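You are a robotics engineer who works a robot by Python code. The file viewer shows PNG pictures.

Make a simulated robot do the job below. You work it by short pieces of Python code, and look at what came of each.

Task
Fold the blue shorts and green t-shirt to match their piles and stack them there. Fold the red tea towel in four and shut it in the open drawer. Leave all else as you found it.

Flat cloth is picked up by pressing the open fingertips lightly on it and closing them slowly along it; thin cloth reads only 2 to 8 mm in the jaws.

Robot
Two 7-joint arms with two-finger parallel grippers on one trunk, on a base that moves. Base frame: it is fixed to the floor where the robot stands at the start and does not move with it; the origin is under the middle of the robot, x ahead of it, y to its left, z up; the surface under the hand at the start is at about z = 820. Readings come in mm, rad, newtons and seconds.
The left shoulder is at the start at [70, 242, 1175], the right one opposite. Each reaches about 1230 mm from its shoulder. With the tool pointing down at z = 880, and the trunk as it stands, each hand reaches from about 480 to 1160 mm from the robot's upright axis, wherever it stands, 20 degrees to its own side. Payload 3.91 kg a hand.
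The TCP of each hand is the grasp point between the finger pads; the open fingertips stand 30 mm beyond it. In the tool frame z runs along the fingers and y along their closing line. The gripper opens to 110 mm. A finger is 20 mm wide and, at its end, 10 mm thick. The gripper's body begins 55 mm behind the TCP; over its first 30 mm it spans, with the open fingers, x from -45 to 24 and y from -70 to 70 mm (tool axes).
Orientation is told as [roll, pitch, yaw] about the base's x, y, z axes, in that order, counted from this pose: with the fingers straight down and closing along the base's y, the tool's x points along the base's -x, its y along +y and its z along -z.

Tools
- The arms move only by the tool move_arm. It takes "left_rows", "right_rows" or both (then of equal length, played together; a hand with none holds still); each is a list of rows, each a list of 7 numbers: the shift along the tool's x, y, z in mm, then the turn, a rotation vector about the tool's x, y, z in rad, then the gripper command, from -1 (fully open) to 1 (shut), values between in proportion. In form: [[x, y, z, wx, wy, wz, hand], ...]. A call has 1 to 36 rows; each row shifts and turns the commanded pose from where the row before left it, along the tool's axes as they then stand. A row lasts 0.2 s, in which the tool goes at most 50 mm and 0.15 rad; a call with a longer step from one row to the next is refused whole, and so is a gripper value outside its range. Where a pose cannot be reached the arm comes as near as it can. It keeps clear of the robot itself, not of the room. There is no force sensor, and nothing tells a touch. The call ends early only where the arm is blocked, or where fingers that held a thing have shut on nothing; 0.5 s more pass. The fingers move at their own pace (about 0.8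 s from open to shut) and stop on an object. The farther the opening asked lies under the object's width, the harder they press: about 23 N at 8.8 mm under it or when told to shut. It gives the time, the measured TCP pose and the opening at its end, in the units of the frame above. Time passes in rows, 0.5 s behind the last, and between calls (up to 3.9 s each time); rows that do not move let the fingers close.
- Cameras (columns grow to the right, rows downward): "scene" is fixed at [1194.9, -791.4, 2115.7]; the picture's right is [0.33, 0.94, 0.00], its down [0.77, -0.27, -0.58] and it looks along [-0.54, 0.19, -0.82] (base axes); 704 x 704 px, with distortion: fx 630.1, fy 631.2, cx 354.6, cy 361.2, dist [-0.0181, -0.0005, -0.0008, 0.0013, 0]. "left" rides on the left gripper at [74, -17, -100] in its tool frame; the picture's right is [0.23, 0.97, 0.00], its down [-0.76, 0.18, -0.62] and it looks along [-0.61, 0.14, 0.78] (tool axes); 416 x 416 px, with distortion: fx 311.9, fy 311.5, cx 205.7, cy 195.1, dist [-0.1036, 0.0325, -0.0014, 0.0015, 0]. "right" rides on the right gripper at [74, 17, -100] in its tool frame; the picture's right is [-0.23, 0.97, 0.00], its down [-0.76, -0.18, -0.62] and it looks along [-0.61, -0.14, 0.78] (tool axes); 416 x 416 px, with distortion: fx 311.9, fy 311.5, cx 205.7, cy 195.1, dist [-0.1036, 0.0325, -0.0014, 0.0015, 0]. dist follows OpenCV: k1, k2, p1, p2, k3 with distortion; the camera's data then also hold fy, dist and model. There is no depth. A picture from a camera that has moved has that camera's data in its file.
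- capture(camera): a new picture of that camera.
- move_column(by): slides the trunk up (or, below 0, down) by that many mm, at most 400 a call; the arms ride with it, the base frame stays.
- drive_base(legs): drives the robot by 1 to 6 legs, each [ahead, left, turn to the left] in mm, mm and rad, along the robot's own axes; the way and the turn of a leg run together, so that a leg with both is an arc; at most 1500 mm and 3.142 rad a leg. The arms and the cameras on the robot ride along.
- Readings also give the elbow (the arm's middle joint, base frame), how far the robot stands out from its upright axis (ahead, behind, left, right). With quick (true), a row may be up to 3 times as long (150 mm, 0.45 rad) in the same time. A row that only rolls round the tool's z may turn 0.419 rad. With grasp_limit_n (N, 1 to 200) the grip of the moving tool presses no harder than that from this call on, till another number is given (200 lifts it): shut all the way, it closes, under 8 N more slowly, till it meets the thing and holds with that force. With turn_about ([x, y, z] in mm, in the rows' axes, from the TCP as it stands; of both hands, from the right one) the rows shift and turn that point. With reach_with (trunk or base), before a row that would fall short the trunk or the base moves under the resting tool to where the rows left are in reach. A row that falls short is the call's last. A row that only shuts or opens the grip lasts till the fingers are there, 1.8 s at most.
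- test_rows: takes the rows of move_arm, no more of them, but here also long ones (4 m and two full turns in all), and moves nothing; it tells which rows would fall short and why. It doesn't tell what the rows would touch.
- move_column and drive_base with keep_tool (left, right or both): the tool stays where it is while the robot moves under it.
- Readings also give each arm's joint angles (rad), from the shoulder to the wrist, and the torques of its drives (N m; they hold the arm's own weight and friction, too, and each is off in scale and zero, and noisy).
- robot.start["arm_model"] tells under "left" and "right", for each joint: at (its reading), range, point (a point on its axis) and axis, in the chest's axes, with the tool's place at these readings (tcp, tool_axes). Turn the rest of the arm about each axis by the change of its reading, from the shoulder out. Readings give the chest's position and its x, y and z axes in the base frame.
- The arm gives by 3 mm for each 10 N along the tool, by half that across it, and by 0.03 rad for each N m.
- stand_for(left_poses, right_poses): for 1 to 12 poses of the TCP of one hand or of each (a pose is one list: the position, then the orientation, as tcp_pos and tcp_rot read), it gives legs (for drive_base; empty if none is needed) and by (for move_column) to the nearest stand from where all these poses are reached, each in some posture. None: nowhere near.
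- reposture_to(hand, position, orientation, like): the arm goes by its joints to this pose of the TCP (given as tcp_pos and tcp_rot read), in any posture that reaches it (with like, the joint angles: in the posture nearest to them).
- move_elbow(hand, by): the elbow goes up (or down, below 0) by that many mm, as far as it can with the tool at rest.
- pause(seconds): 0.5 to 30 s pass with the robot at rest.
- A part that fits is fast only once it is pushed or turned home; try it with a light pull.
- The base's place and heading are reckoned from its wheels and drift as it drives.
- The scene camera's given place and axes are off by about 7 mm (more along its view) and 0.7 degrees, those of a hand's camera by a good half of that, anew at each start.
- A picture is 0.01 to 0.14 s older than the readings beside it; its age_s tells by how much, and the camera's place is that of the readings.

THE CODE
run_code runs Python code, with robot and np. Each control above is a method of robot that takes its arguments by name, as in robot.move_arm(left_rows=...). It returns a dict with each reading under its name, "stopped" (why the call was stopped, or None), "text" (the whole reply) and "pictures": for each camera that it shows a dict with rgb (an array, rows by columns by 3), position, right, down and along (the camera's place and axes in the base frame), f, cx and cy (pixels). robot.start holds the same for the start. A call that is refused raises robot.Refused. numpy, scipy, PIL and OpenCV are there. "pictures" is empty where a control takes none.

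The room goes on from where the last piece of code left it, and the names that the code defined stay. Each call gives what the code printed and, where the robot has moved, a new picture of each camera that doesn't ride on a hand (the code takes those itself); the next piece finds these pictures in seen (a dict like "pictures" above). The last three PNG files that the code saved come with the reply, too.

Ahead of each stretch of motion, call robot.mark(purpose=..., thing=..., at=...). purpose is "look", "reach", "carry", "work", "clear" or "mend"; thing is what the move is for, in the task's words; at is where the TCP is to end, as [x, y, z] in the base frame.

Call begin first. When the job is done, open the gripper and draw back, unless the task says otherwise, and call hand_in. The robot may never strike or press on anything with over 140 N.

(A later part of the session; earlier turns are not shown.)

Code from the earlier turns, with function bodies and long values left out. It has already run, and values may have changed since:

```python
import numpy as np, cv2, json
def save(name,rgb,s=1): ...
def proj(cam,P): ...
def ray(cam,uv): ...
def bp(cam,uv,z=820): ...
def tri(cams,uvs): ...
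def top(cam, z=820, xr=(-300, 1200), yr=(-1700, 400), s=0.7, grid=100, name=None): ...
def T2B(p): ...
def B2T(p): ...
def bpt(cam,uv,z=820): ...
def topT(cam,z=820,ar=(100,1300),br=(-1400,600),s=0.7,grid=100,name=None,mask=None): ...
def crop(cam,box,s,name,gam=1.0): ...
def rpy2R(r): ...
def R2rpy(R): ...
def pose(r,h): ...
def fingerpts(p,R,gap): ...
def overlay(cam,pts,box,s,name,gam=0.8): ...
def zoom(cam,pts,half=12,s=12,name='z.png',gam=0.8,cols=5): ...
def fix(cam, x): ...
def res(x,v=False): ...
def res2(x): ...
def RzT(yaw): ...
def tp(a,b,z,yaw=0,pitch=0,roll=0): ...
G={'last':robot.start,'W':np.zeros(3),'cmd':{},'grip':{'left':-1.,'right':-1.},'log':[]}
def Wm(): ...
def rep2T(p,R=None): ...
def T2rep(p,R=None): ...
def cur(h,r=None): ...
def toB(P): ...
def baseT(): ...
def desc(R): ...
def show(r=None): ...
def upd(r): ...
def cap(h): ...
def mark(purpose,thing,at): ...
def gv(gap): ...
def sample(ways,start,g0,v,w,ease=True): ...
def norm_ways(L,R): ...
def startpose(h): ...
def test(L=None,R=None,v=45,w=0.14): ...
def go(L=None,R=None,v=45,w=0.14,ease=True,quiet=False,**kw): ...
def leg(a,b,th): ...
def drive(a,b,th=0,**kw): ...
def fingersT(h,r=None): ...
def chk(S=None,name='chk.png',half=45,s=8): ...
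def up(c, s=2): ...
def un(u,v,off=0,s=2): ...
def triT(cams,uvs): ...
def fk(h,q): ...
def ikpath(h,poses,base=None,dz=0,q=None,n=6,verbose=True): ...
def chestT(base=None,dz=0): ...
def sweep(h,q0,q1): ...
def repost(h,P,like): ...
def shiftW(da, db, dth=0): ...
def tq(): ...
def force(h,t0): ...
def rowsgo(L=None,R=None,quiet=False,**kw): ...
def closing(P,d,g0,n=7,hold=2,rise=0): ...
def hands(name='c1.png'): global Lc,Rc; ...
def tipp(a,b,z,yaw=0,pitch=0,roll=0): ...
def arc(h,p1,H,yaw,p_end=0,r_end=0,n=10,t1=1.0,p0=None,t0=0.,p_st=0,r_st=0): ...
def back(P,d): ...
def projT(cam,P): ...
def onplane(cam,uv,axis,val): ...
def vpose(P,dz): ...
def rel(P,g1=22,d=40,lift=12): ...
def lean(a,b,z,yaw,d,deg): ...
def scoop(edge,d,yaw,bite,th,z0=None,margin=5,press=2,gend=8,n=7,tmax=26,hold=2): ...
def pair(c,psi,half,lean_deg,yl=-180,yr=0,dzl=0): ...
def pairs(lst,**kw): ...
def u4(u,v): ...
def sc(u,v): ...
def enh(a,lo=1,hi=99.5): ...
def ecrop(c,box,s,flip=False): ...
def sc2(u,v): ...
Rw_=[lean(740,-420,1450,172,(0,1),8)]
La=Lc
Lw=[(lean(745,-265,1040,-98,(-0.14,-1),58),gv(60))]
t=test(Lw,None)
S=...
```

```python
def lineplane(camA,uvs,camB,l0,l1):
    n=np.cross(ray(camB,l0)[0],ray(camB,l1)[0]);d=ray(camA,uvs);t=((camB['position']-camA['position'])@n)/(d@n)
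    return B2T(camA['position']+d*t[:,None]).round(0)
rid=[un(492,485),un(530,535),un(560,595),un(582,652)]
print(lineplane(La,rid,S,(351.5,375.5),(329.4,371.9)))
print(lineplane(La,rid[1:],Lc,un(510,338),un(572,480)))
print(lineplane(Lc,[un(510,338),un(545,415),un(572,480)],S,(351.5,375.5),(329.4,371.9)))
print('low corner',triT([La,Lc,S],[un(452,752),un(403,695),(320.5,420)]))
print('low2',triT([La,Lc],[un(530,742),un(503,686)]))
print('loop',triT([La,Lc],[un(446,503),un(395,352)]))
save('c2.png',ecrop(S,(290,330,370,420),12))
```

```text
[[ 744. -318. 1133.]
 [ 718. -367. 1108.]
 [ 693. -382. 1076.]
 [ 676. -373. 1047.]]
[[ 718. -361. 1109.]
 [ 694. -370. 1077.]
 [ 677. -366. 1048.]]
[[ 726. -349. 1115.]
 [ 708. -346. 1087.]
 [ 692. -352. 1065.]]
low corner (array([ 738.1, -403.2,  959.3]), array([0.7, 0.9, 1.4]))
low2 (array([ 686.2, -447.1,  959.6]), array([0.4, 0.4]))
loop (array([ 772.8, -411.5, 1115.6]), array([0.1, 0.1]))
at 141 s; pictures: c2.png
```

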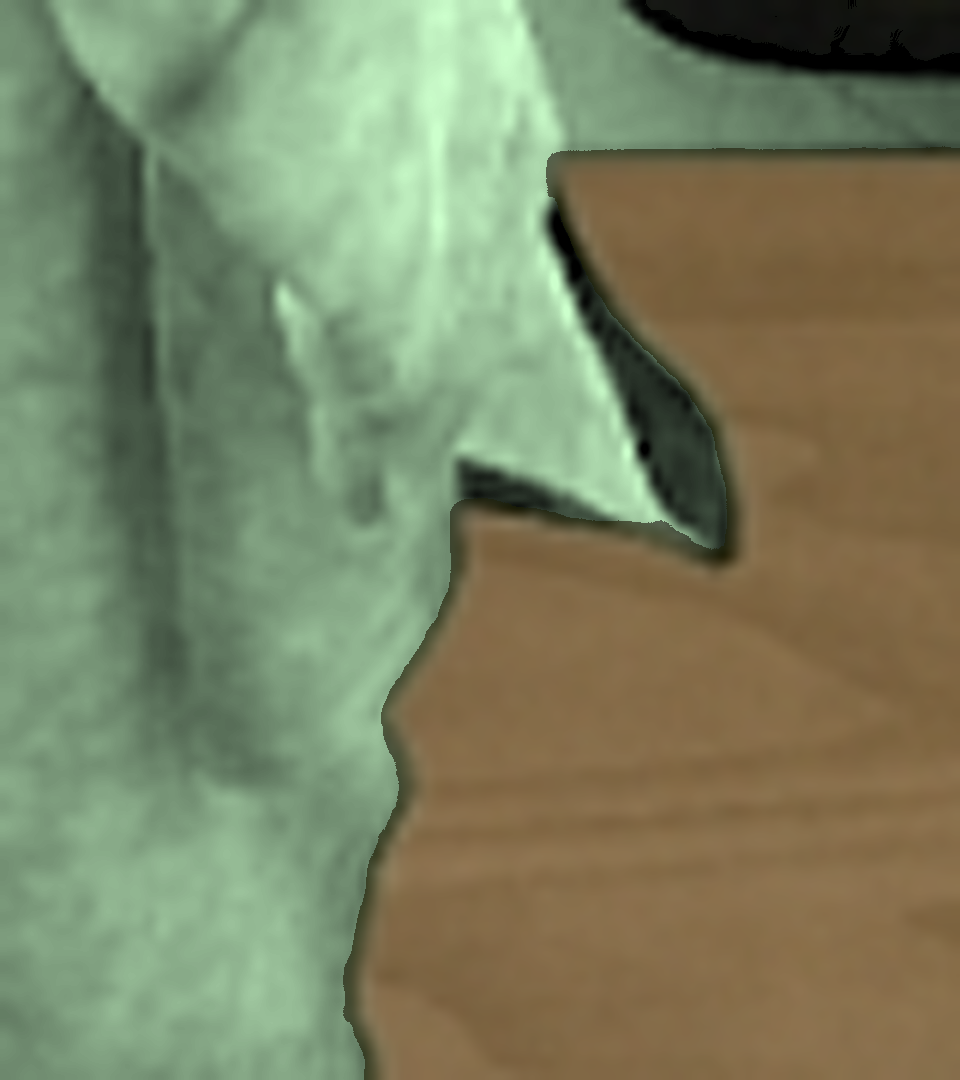

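```python
def frame(tip,f,y,ref):
    f=np.array(f,float);f/=np.linalg.norm(f);y=np.array(y,float);y-=f*(y@f);y/=np.linalg.norm(y)
    if y@ref[:,1]<0:y=-y
    R=np.stack([np.cross(y,f),y,f],1);return (np.array(tip,float)-30*f,R)
f=np.array([-0.2,-0.94,-0.24]);r_=np.array([-0.55,-0.25,-0.8])
Pl=frame((680,-391,1055),f,np.cross(f,r_),cur('left')[1]);print(Pl[1].round(2))
ikpath('left',[back(Pl,60),Pl])
Lw=[(back(Pl,75),gv(44)),(back(Pl,42),gv(44))]
t=test(Lw+[Pl],None)
if 'every row' in t:
    go(Lw,None,v=[35,20]);Lb=Lc;hands();S=cap('scene');save('c2.png',ecrop(Lc,(100,146,340,416),4,True))
```

```text
[[-0.52  0.83 -0.2 ]
 [ 0.31 -0.03 -0.95]
 [-0.79 -0.56 -0.24]]
left [ 698. -306. 1077.] err 0.0 0.00 q [ 1.1   0.63 -1.42  1.79  2.4  -0.68 -0.71] elb [ 492.  310. 1159.] sw 710
left [ 686. -363. 1062.] err 0.1 0.00 q [ 1.11  0.55 -1.46  1.77  2.36 -0.6  -0.68] elb [ 513.  270. 1149.] sw 717
8 rows: every row is in reach
t 142.9 stopped None base [ 1.21610e+01 -2.29006e+02  1.10000e-02] chest z 1364.4
left [ 694.2 -322.4 1071.9] yaw -57.8 pitch -11.4 roll -75.5 gap 43.2 elbow [ 491.  302. 1165.] q [ 1.11  0.62 -1.44  1.81  2.39 -0.64 -0.71]
right [ 740.1 -425.3 1479.5] yaw 171.9 pitch 0.0 roll 7.9 gap 2.5 elbow [ 469. -834. 1479.] q [ 1.84  0.8  -1.32  1.78  1.92 -1.83 -1.92]
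 err left [-0.4  0.3 -0.5]
at 143 s; pictures: scene, c1.png, c2.png
```

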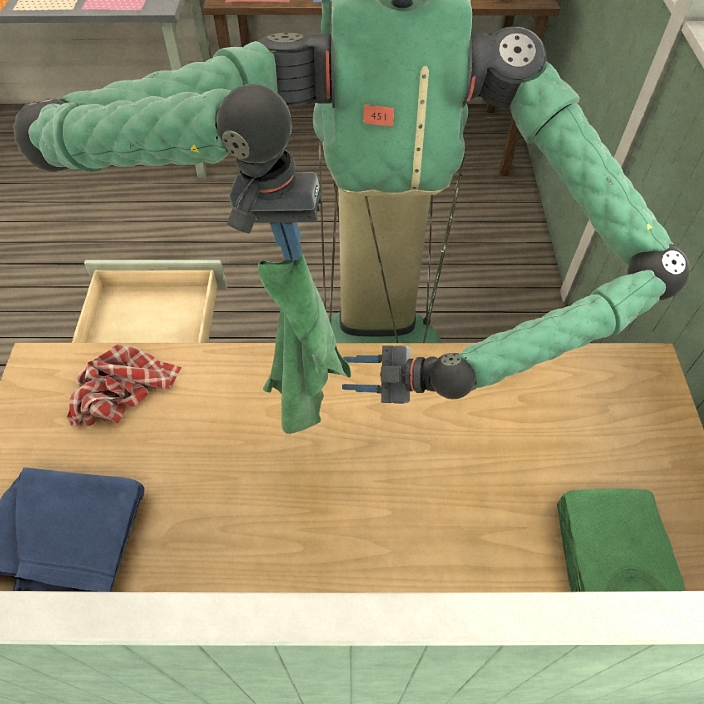

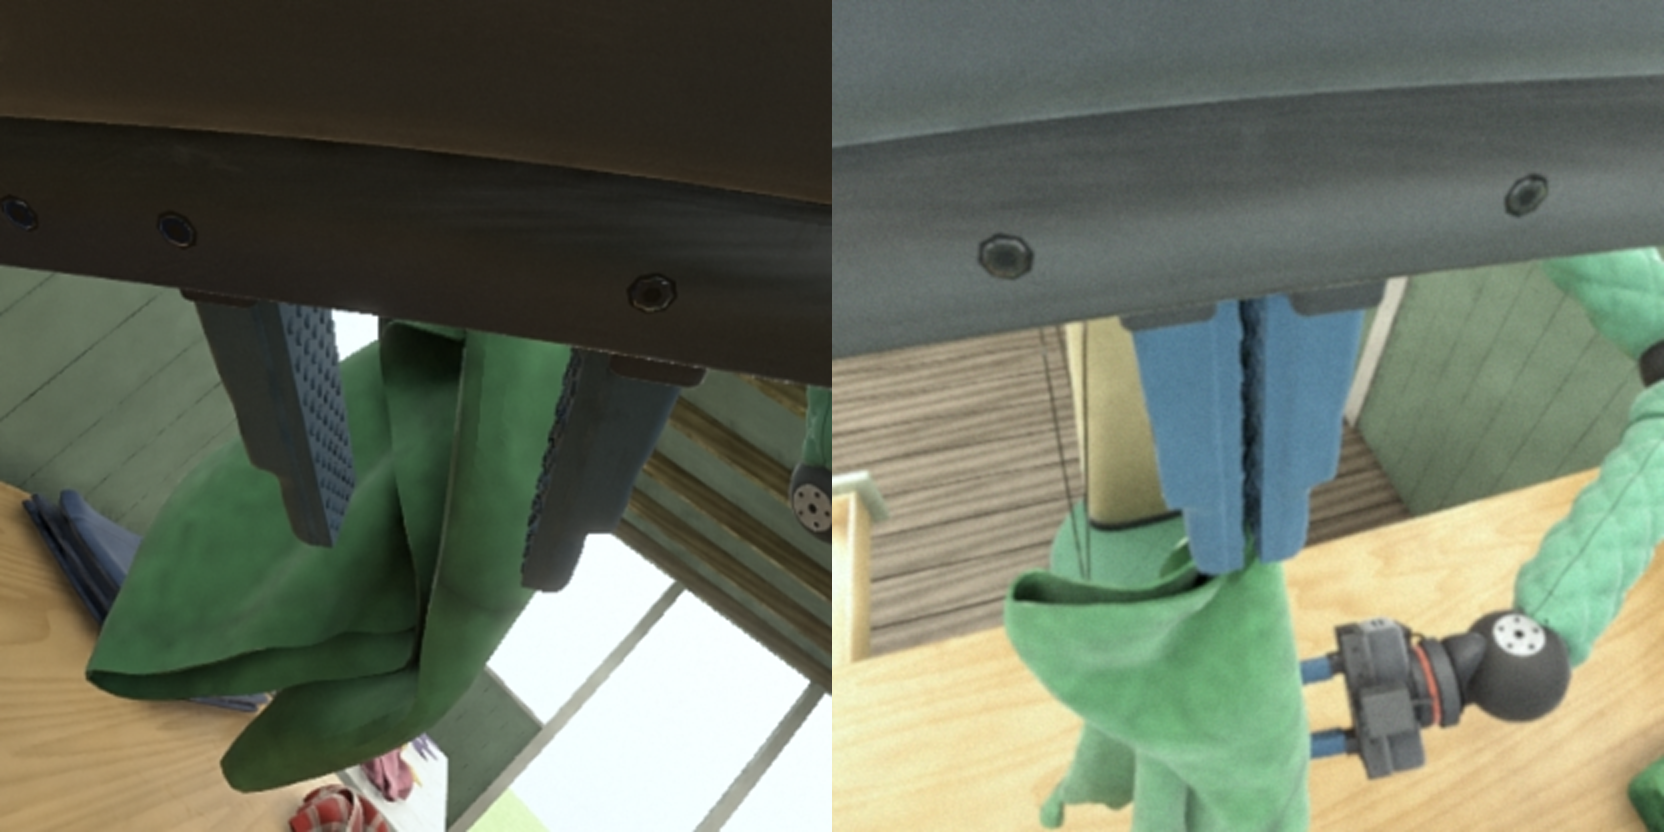

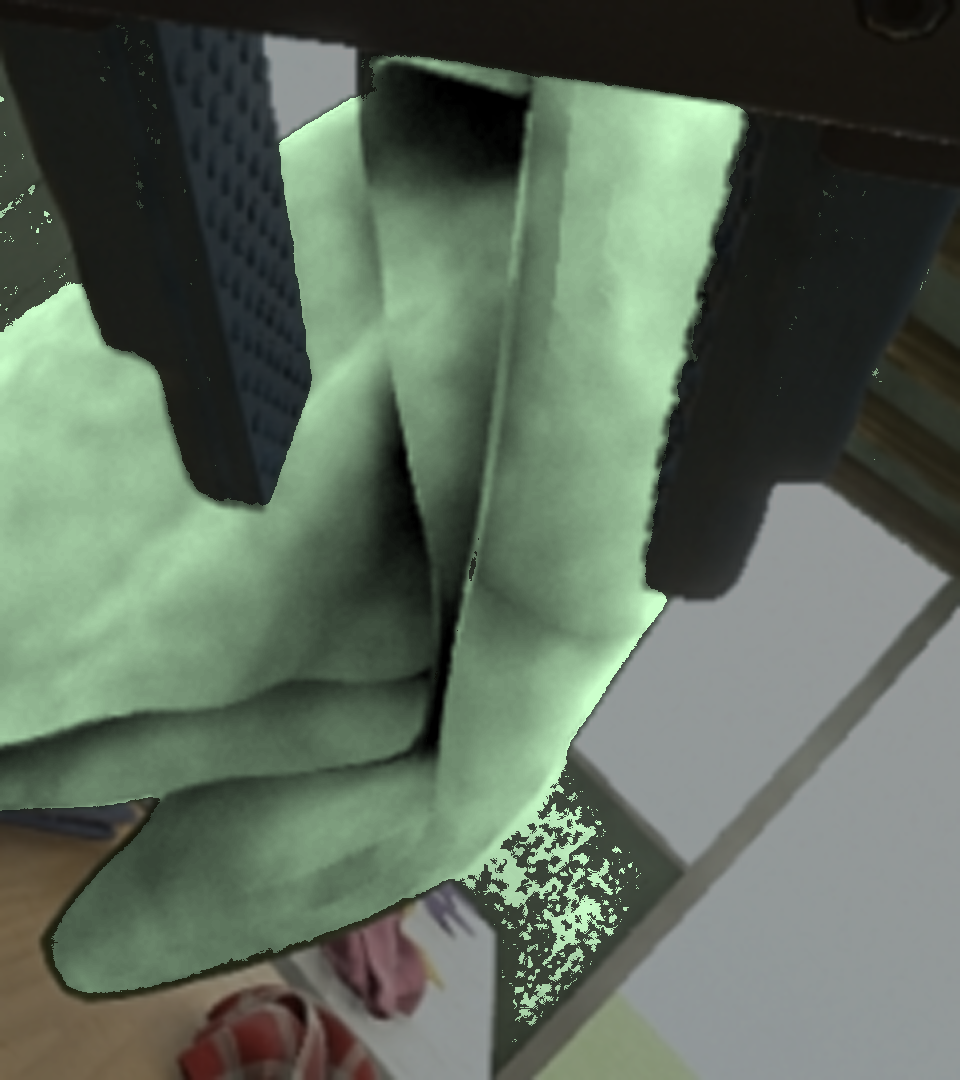

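```python
p,R=cur('left');tip=p+30*R[:,2]
def tool(P): return ((np.asarray(P)-tip)@R).round(0)
A=lineplane(Lc,[un(462,380),un(455,450),un(446,520),un(437,583)],La,un(530,535),un(582,652));print(A,tool(A))
A=lineplane(Lc,[un(462,380),un(455,450),un(446,520),un(437,583)],Lb,un(510,338),un(572,480));print(A,tool(A))
A=lineplane(Lc,[un(382,400),un(395,480),un(410,545),un(417,590)],Lb,un(440,405),un(560,510));print(A,tool(A))
A=lineplane(Lc,[un(382,400),un(395,480),un(410,545),un(417,590)],La,un(490,550),un(565,630));print(A,tool(A))
```

```text
[[ 708. -338. 1093.]
 [ 702. -363. 1086.]
 [ 694. -387. 1074.]
 [ 685. -407. 1061.]] [[-29.   0. -23.]
 [-28.  -0.   4.]
 [-22.   1.  31.]
 [-13.   1.  55.]]
[[ 713. -356. 1099.]
 [ 702. -363. 1086.]
 [ 691. -368. 1071.]
 [ 681. -373. 1058.]] [[-42.   1.  -8.]
 [-28.  -0.   4.]
 [-12.  -1.  14.]
 [  2.  -2.  24.]]
[[ 744. -404. 1091.]
 [ 716. -393. 1073.]
 [ 697. -393. 1062.]
 [ 685. -388. 1054.]] [[-67.  33.  33.]
 [-34.  20.  32.]
 [-16.  10.  39.]
 [ -2.   4.  39.]]
[[ 783. -503. 1114.]
 [ 735. -462. 1083.]
 [ 700. -405. 1063.]
 [ 687. -398. 1054.]] [[-136.   56.  114.]
 [ -74.   32.   92.]
 [ -22.   12.   49.]
 [  -6.    6.   48.]]
at 143 s; pictures: none, as the robot has not moved
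```

```python
p,R=G['cmd']['left'];Pl=(p+R@np.array([-12,-1,33.]),R)
go([(Pl,gv(36))],None,v=14,quiet=True)
rowsgo(closing(Pl,(0,0,0),gv(36),n=4));hands();
```

```text
t 151.7 stopped None base [ 1.21610e+01 -2.29006e+02  1.10000e-02] chest z 1363.7
left [ 693.1 -357.5 1073.5] yaw -57.9 pitch -11.6 roll -75.3 gap 2.5 elbow [ 508.  277. 1166.] q [ 1.13  0.57 -1.46  1.79  2.37 -0.6  -0.68]
right [ 740.1 -425.8 1479.4] yaw 171.9 pitch 0.0 roll 8.0 gap 2.5 elbow [ 470. -834. 1479.] q [ 1.84  0.8  -1.32  1.78  1.92 -1.83 -1.92]
at 152 s; pictures: scene, c1.png
```

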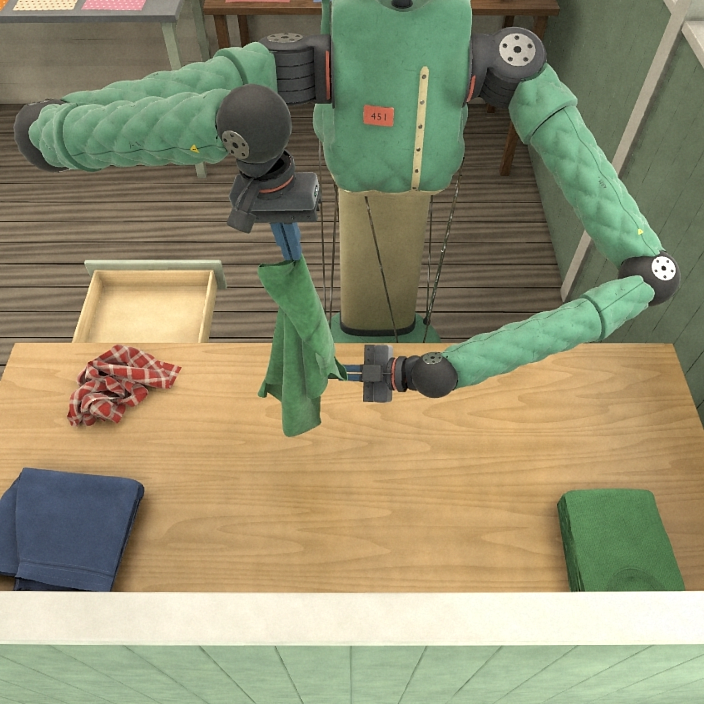

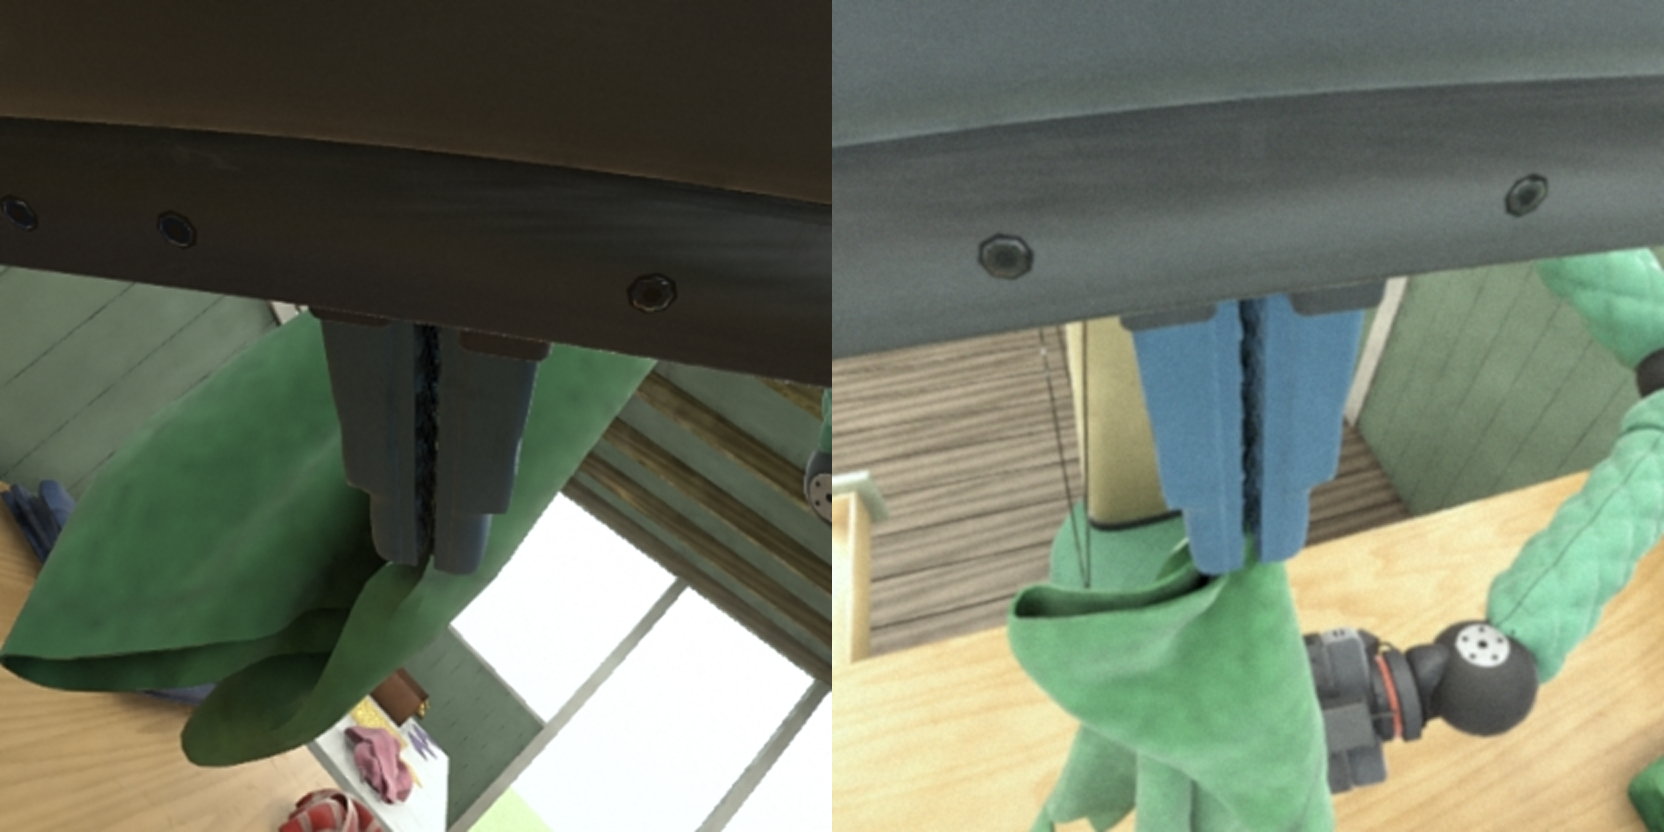

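```python
Lw=[lean(715,-250,1150,-80,(-0.1,-1),55),lean(735,-170,1290,-88,(0,-1),32),lean(740,-150,1410,-90,(0,-1),15)]
Rw_=[lean(740,-450,1445,165,(0,1),14),lean(740,-490,1410,150,(0,1),22),lean(740,-515,1370,135,(0,1),30)]
t=test(Lw,Rw_,v=35)
if 'every row' in t:
    mark('work','green t-shirt',Lw[-1][0]);go(Lw,Rw_,v=35);upd(robot.pause(seconds=1.5));hands();S=cap('scene');save('c2.png',ecrop(S,(200,240,520,480),4.5))
```

```text
14 rows: every row is in reach
t 155.7 stopped None base [ 1.20660e+01 -2.29039e+02  1.10000e-02] chest z 1363.7
left [ 738.  -144.2 1438.3] yaw -90.0 pitch -0.0 roll -14.9 gap 2.5 elbow [ 475.  335. 1547.] q [ 2.    0.7  -1.63  1.8   2.05 -1.47 -0.45]
right [ 739.4 -531.5 1395.5] yaw 135.0 pitch -0.1 roll 29.9 gap 2.5 elbow [ 369. -931. 1399.] q [ 1.66  1.08 -1.29  1.84  2.06 -1.52 -1.52]
 err left [-2.  -2.  -0.7]
 err right [-0.6 -1.5 -0.5]
at 158 s; pictures: scene, c1.png, c2.png
```

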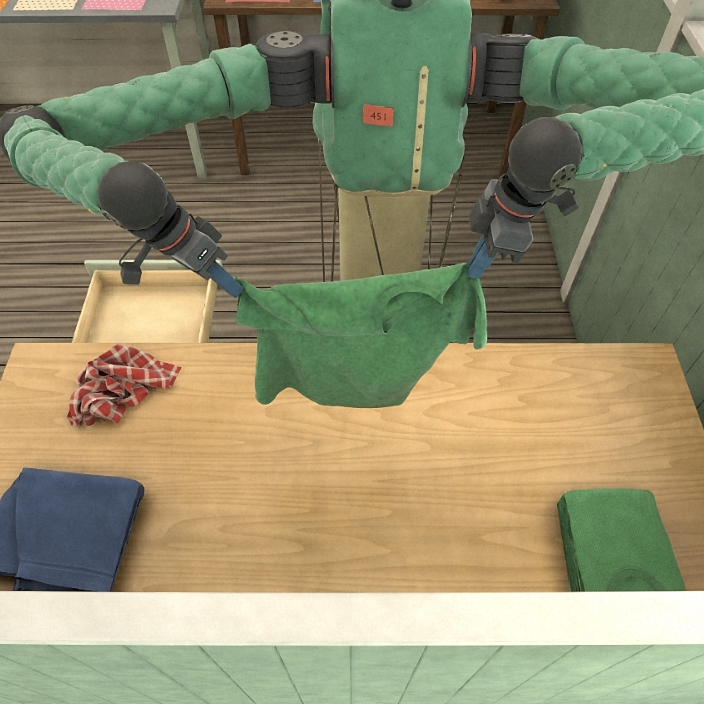

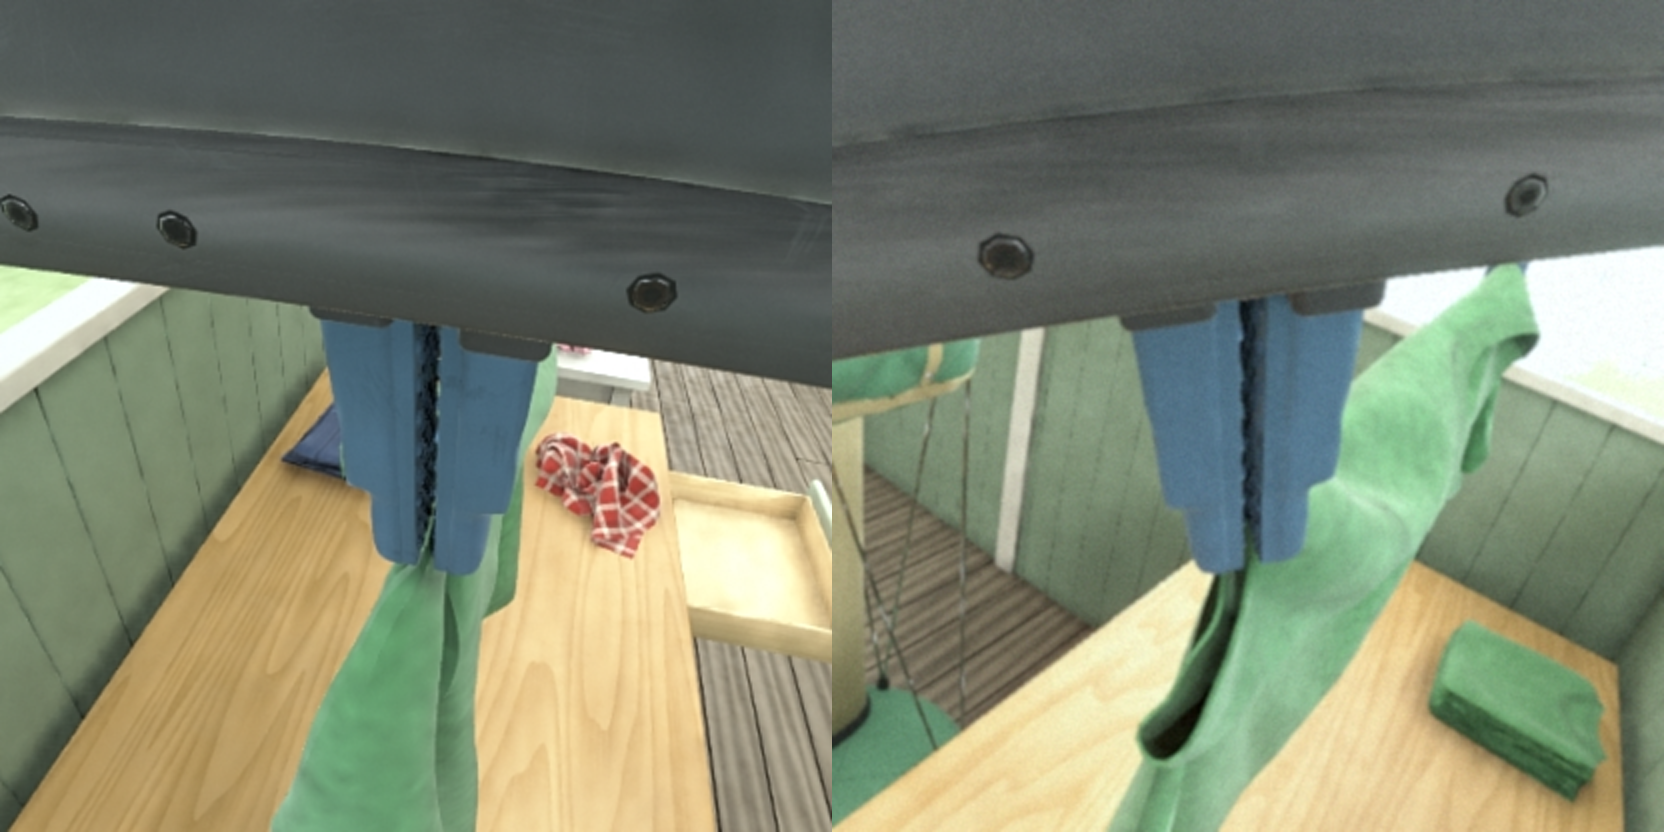

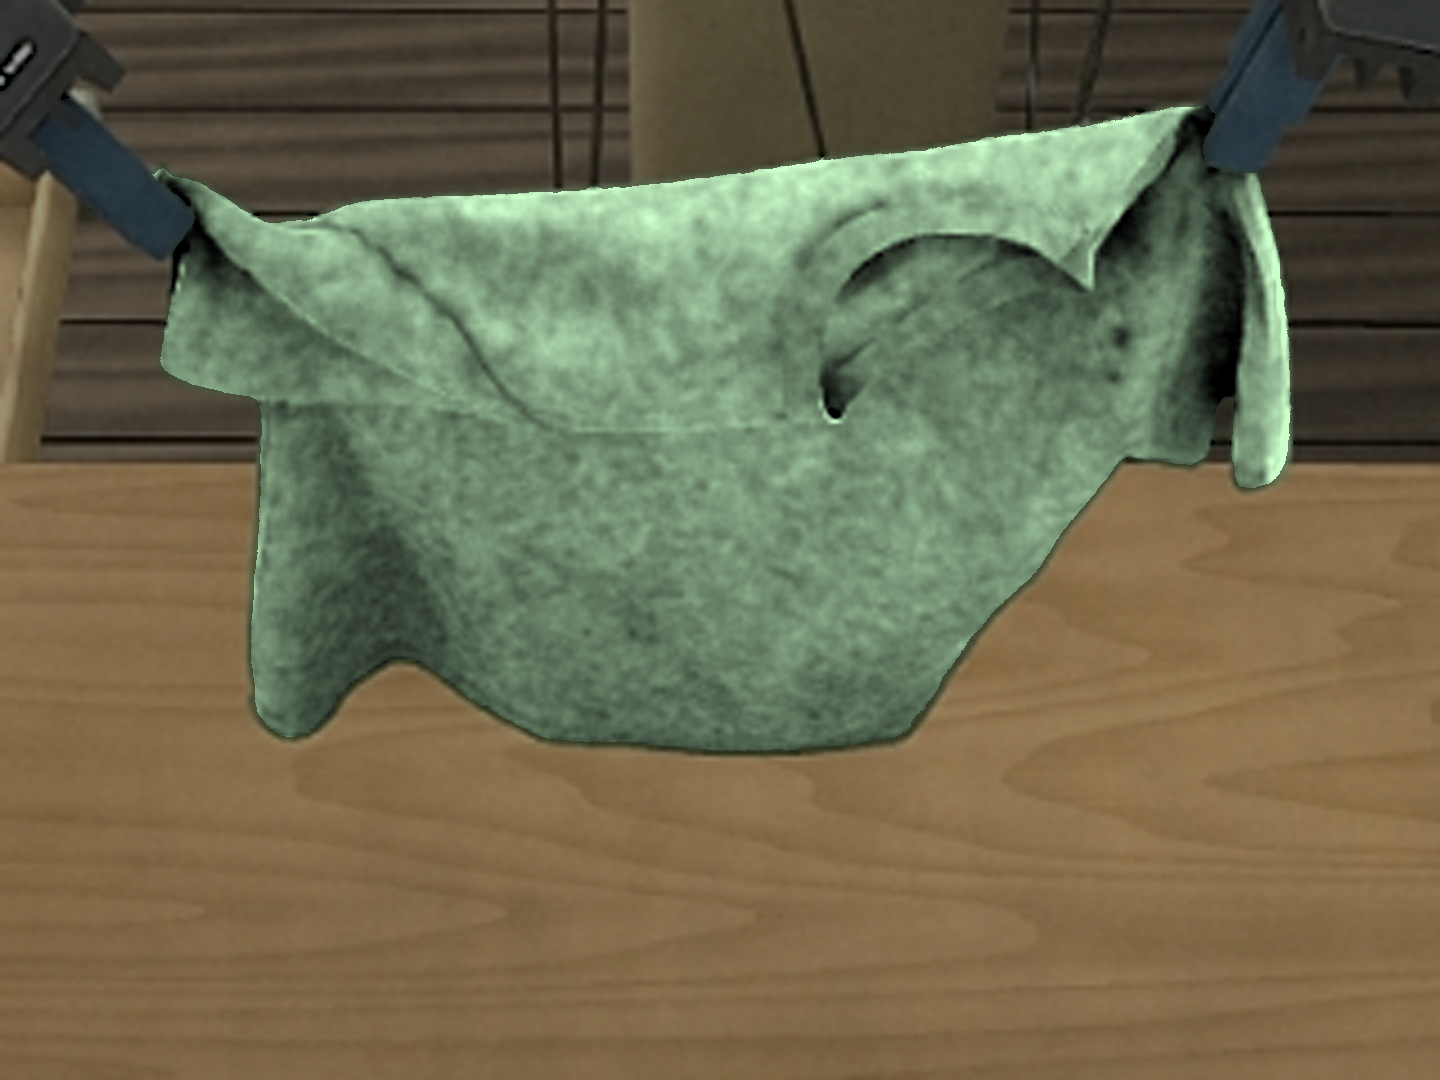

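```python
Rw_=[lean(740,-440,1220,115,(0,1),42),lean(740,-290,1090,100,(0,1),52),(lean(740,-285,1085,100,(0,1),52),gv(50)),(lean(745,-400,1110,92,(0,1),55),gv(70))]
Lw=[lean(740,-150,1420,-90,(0,-1),8),lean(740,-150,1430,-90,(0,-1),0),lean(740,-150,1430,-90,(0,-1),0),lean(740,-150,1430,-90,(0,-1),0)]
t=test(Lw,Rw_,v=[40,35,2.5,30])
if 'every row' in t:
    mark('reach','green t-shirt',Rw_[-1][0][0]);go(Lw,Rw_,v=[40,35,2.5,30]);upd(robot.pause(seconds=2.5));hands();S=cap('scene')
    save('c2.png',np.hstack([ecrop(S,(380,240,530,440),5.4),ecrop(Rc,(80,146,300,416),4,True)]))
```

```text
18 rows: every row is in reach
t 162.4 stopped None base [ 1.20660e+01 -2.29039e+02  1.10000e-02] chest z 1363.4
left [ 737.2 -152.  1460. ] yaw -90.0 pitch 0.1 roll -0.0 gap 2.5 elbow [ 486.  288. 1592.] q [ 2.09  0.6  -1.69  1.75  2.01 -1.66 -0.43]
right [ 743.9 -425.8 1127.2] yaw 92.0 pitch 0.1 roll 54.8 gap 70.0 elbow [ 370. -923. 1278.] q [ 1.26  1.06 -1.4   1.89  2.18 -0.88 -1.09]
 err left [-2.8 -2.   0. ]
 err right [-1.1 -1.2 -0. ]
at 166 s; pictures: scene, c1.png, c2.png
```

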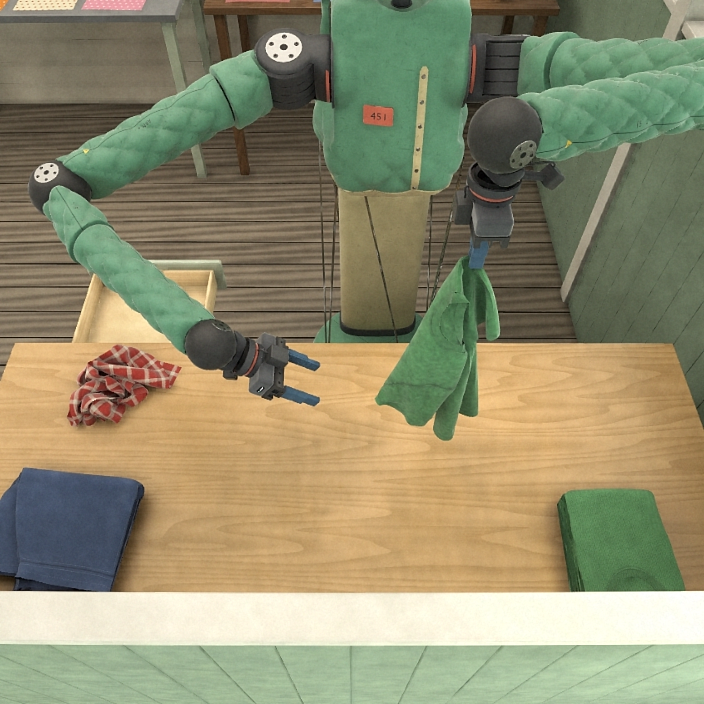

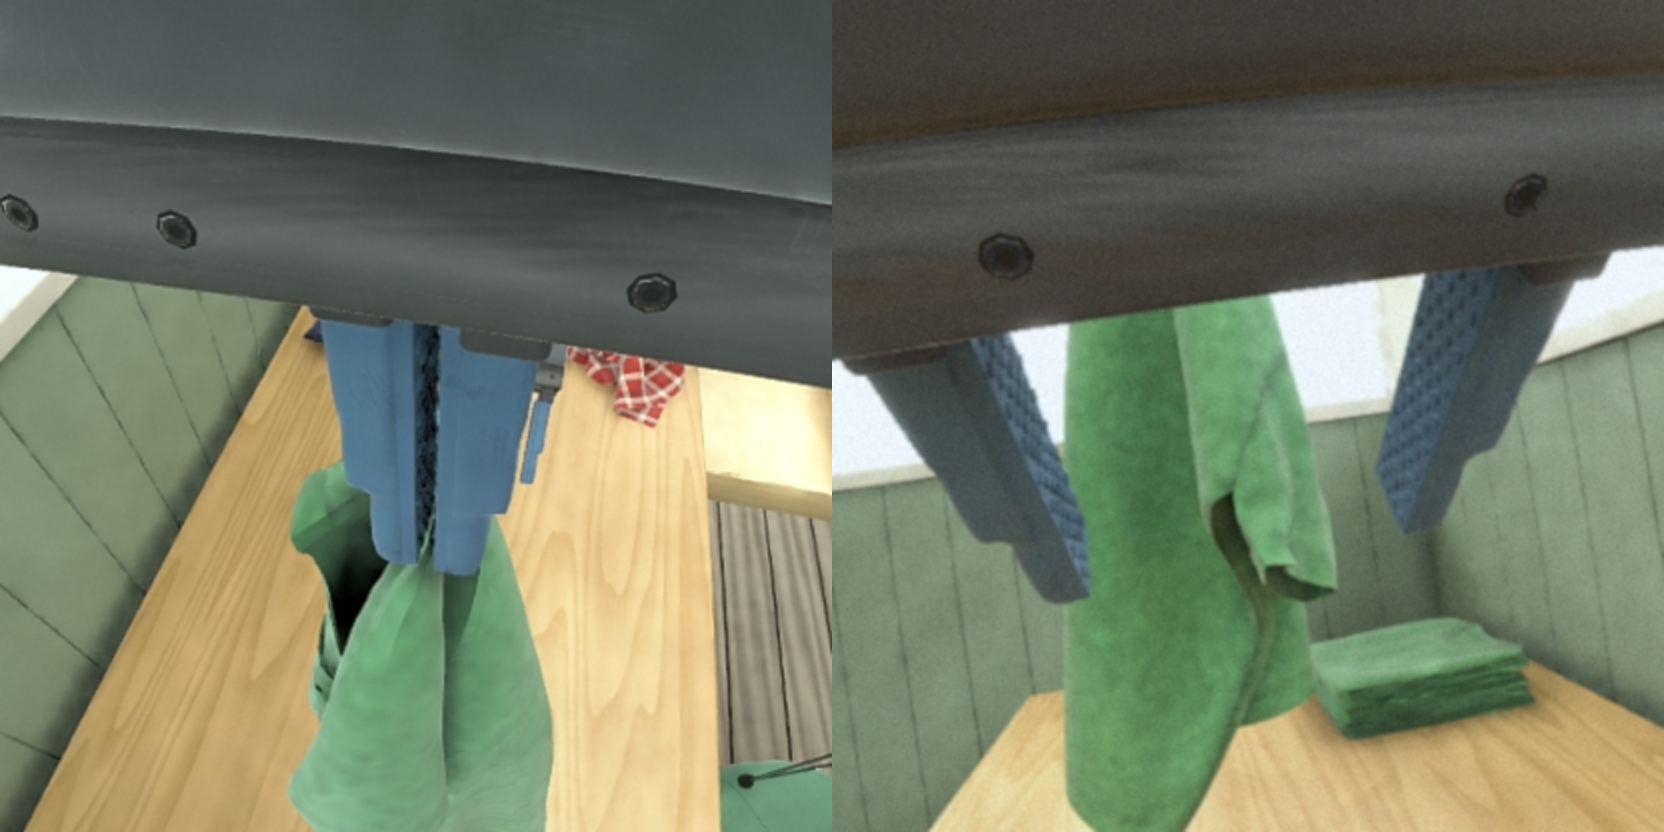

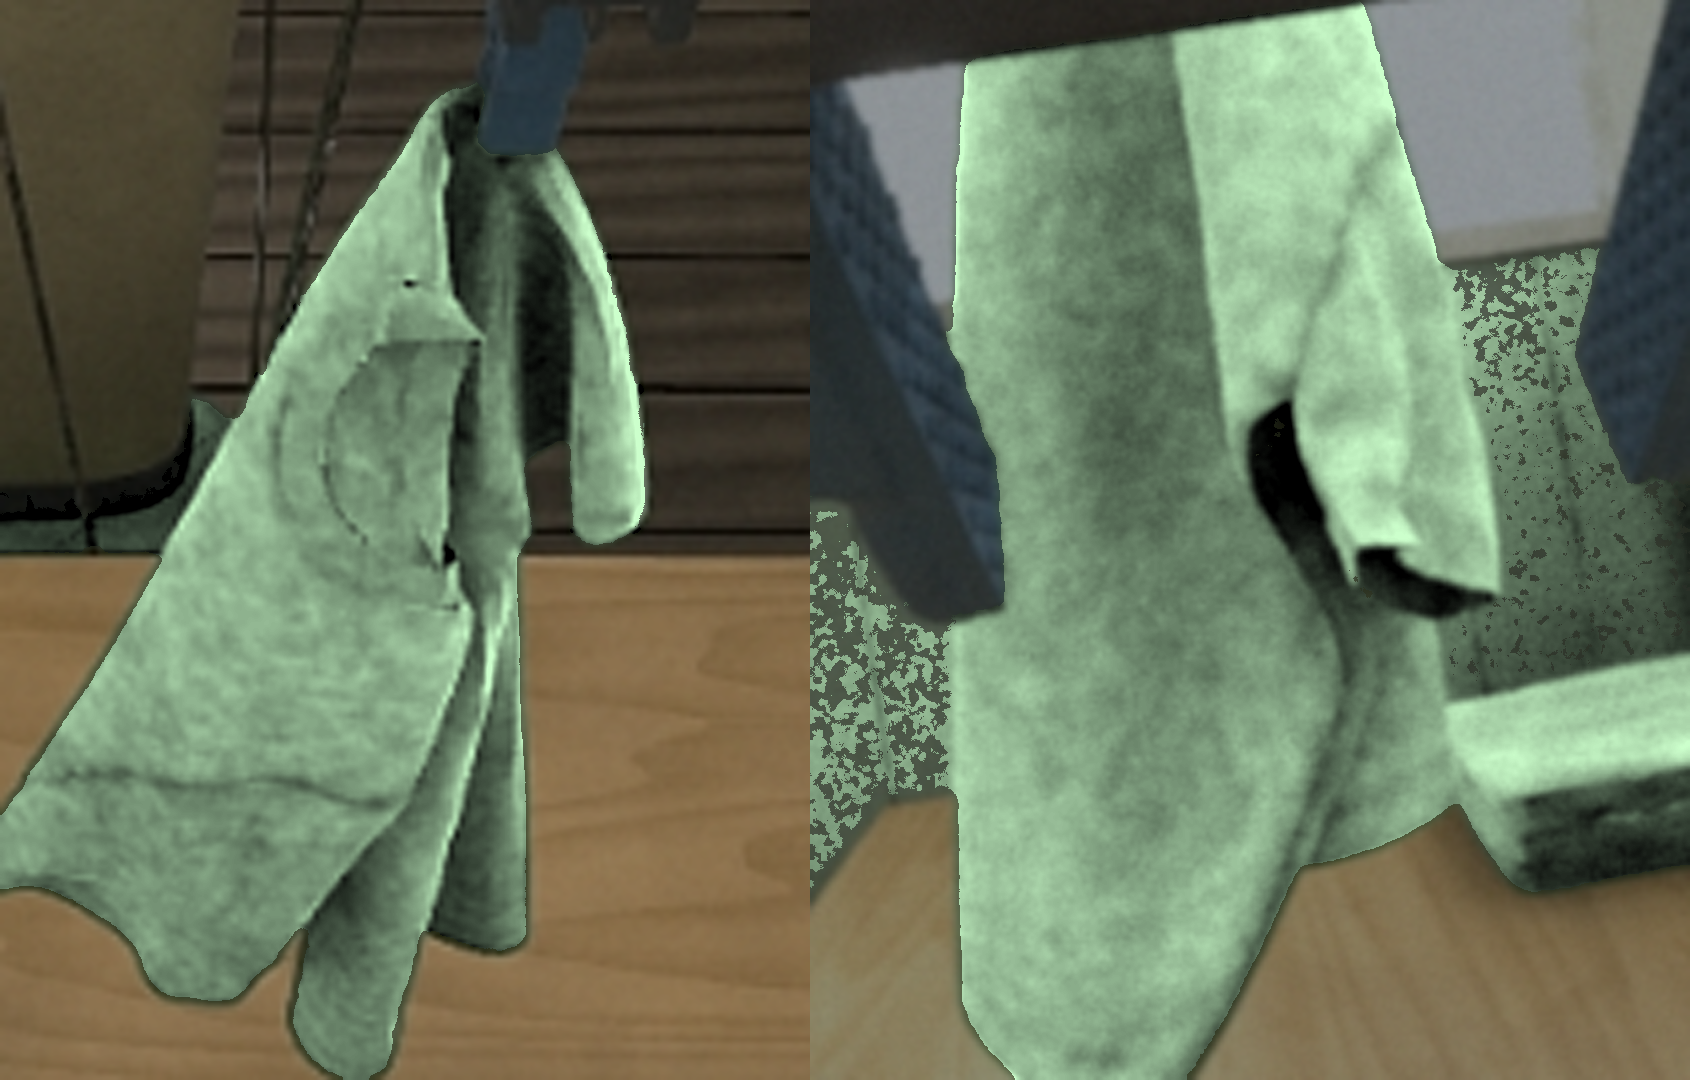

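```python
Lw=[tipp(730,-150,1440,-160),tipp(720,-150,1450,-228)];Rw_=[lean(790,-390,1130,100,(-0.17,1),57),lean(820,-365,1150,110,(-0.34,0.94),58)]
t=test(Lw,Rw_,w=0.12)
if 'every row' in t:
    mark('reach','green t-shirt',Rw_[-1][0]);go(Lw,Rw_,w=0.12);upd(robot.pause(seconds=2.5));hands();S=cap('scene')
    save('c2.png',np.hstack([ecrop(S,(400,230,550,440),5.143),ecrop(Rc,(80,146,300,416),4,True)[:1080]]))
```

```text
22 rows: every row is in reach
t 171.3 stopped None base [ 1.21610e+01 -2.29006e+02  1.10000e-02] chest z 1363.2
left [ 718.1 -150.7 1479.9] yaw 131.9 pitch 0.1 roll 0.1 gap 2.5 elbow [ 515.  290. 1524.] q [ 1.91  0.6  -1.4   1.78  1.92 -1.85 -2.74]
right [ 827.6 -389.4 1165.3] yaw 100.8 pitch -16.7 roll 56.3 gap 70.0 elbow [ 468. -839. 1266.] q [ 1.3   0.82 -1.33  1.55  2.35 -1.27 -1.34]
 err left [-1.9 -0.7 -0.1]
 err right [-1.1 -0.5 -0.6]
at 174 s; pictures: scene, c1.png, c2.png
```

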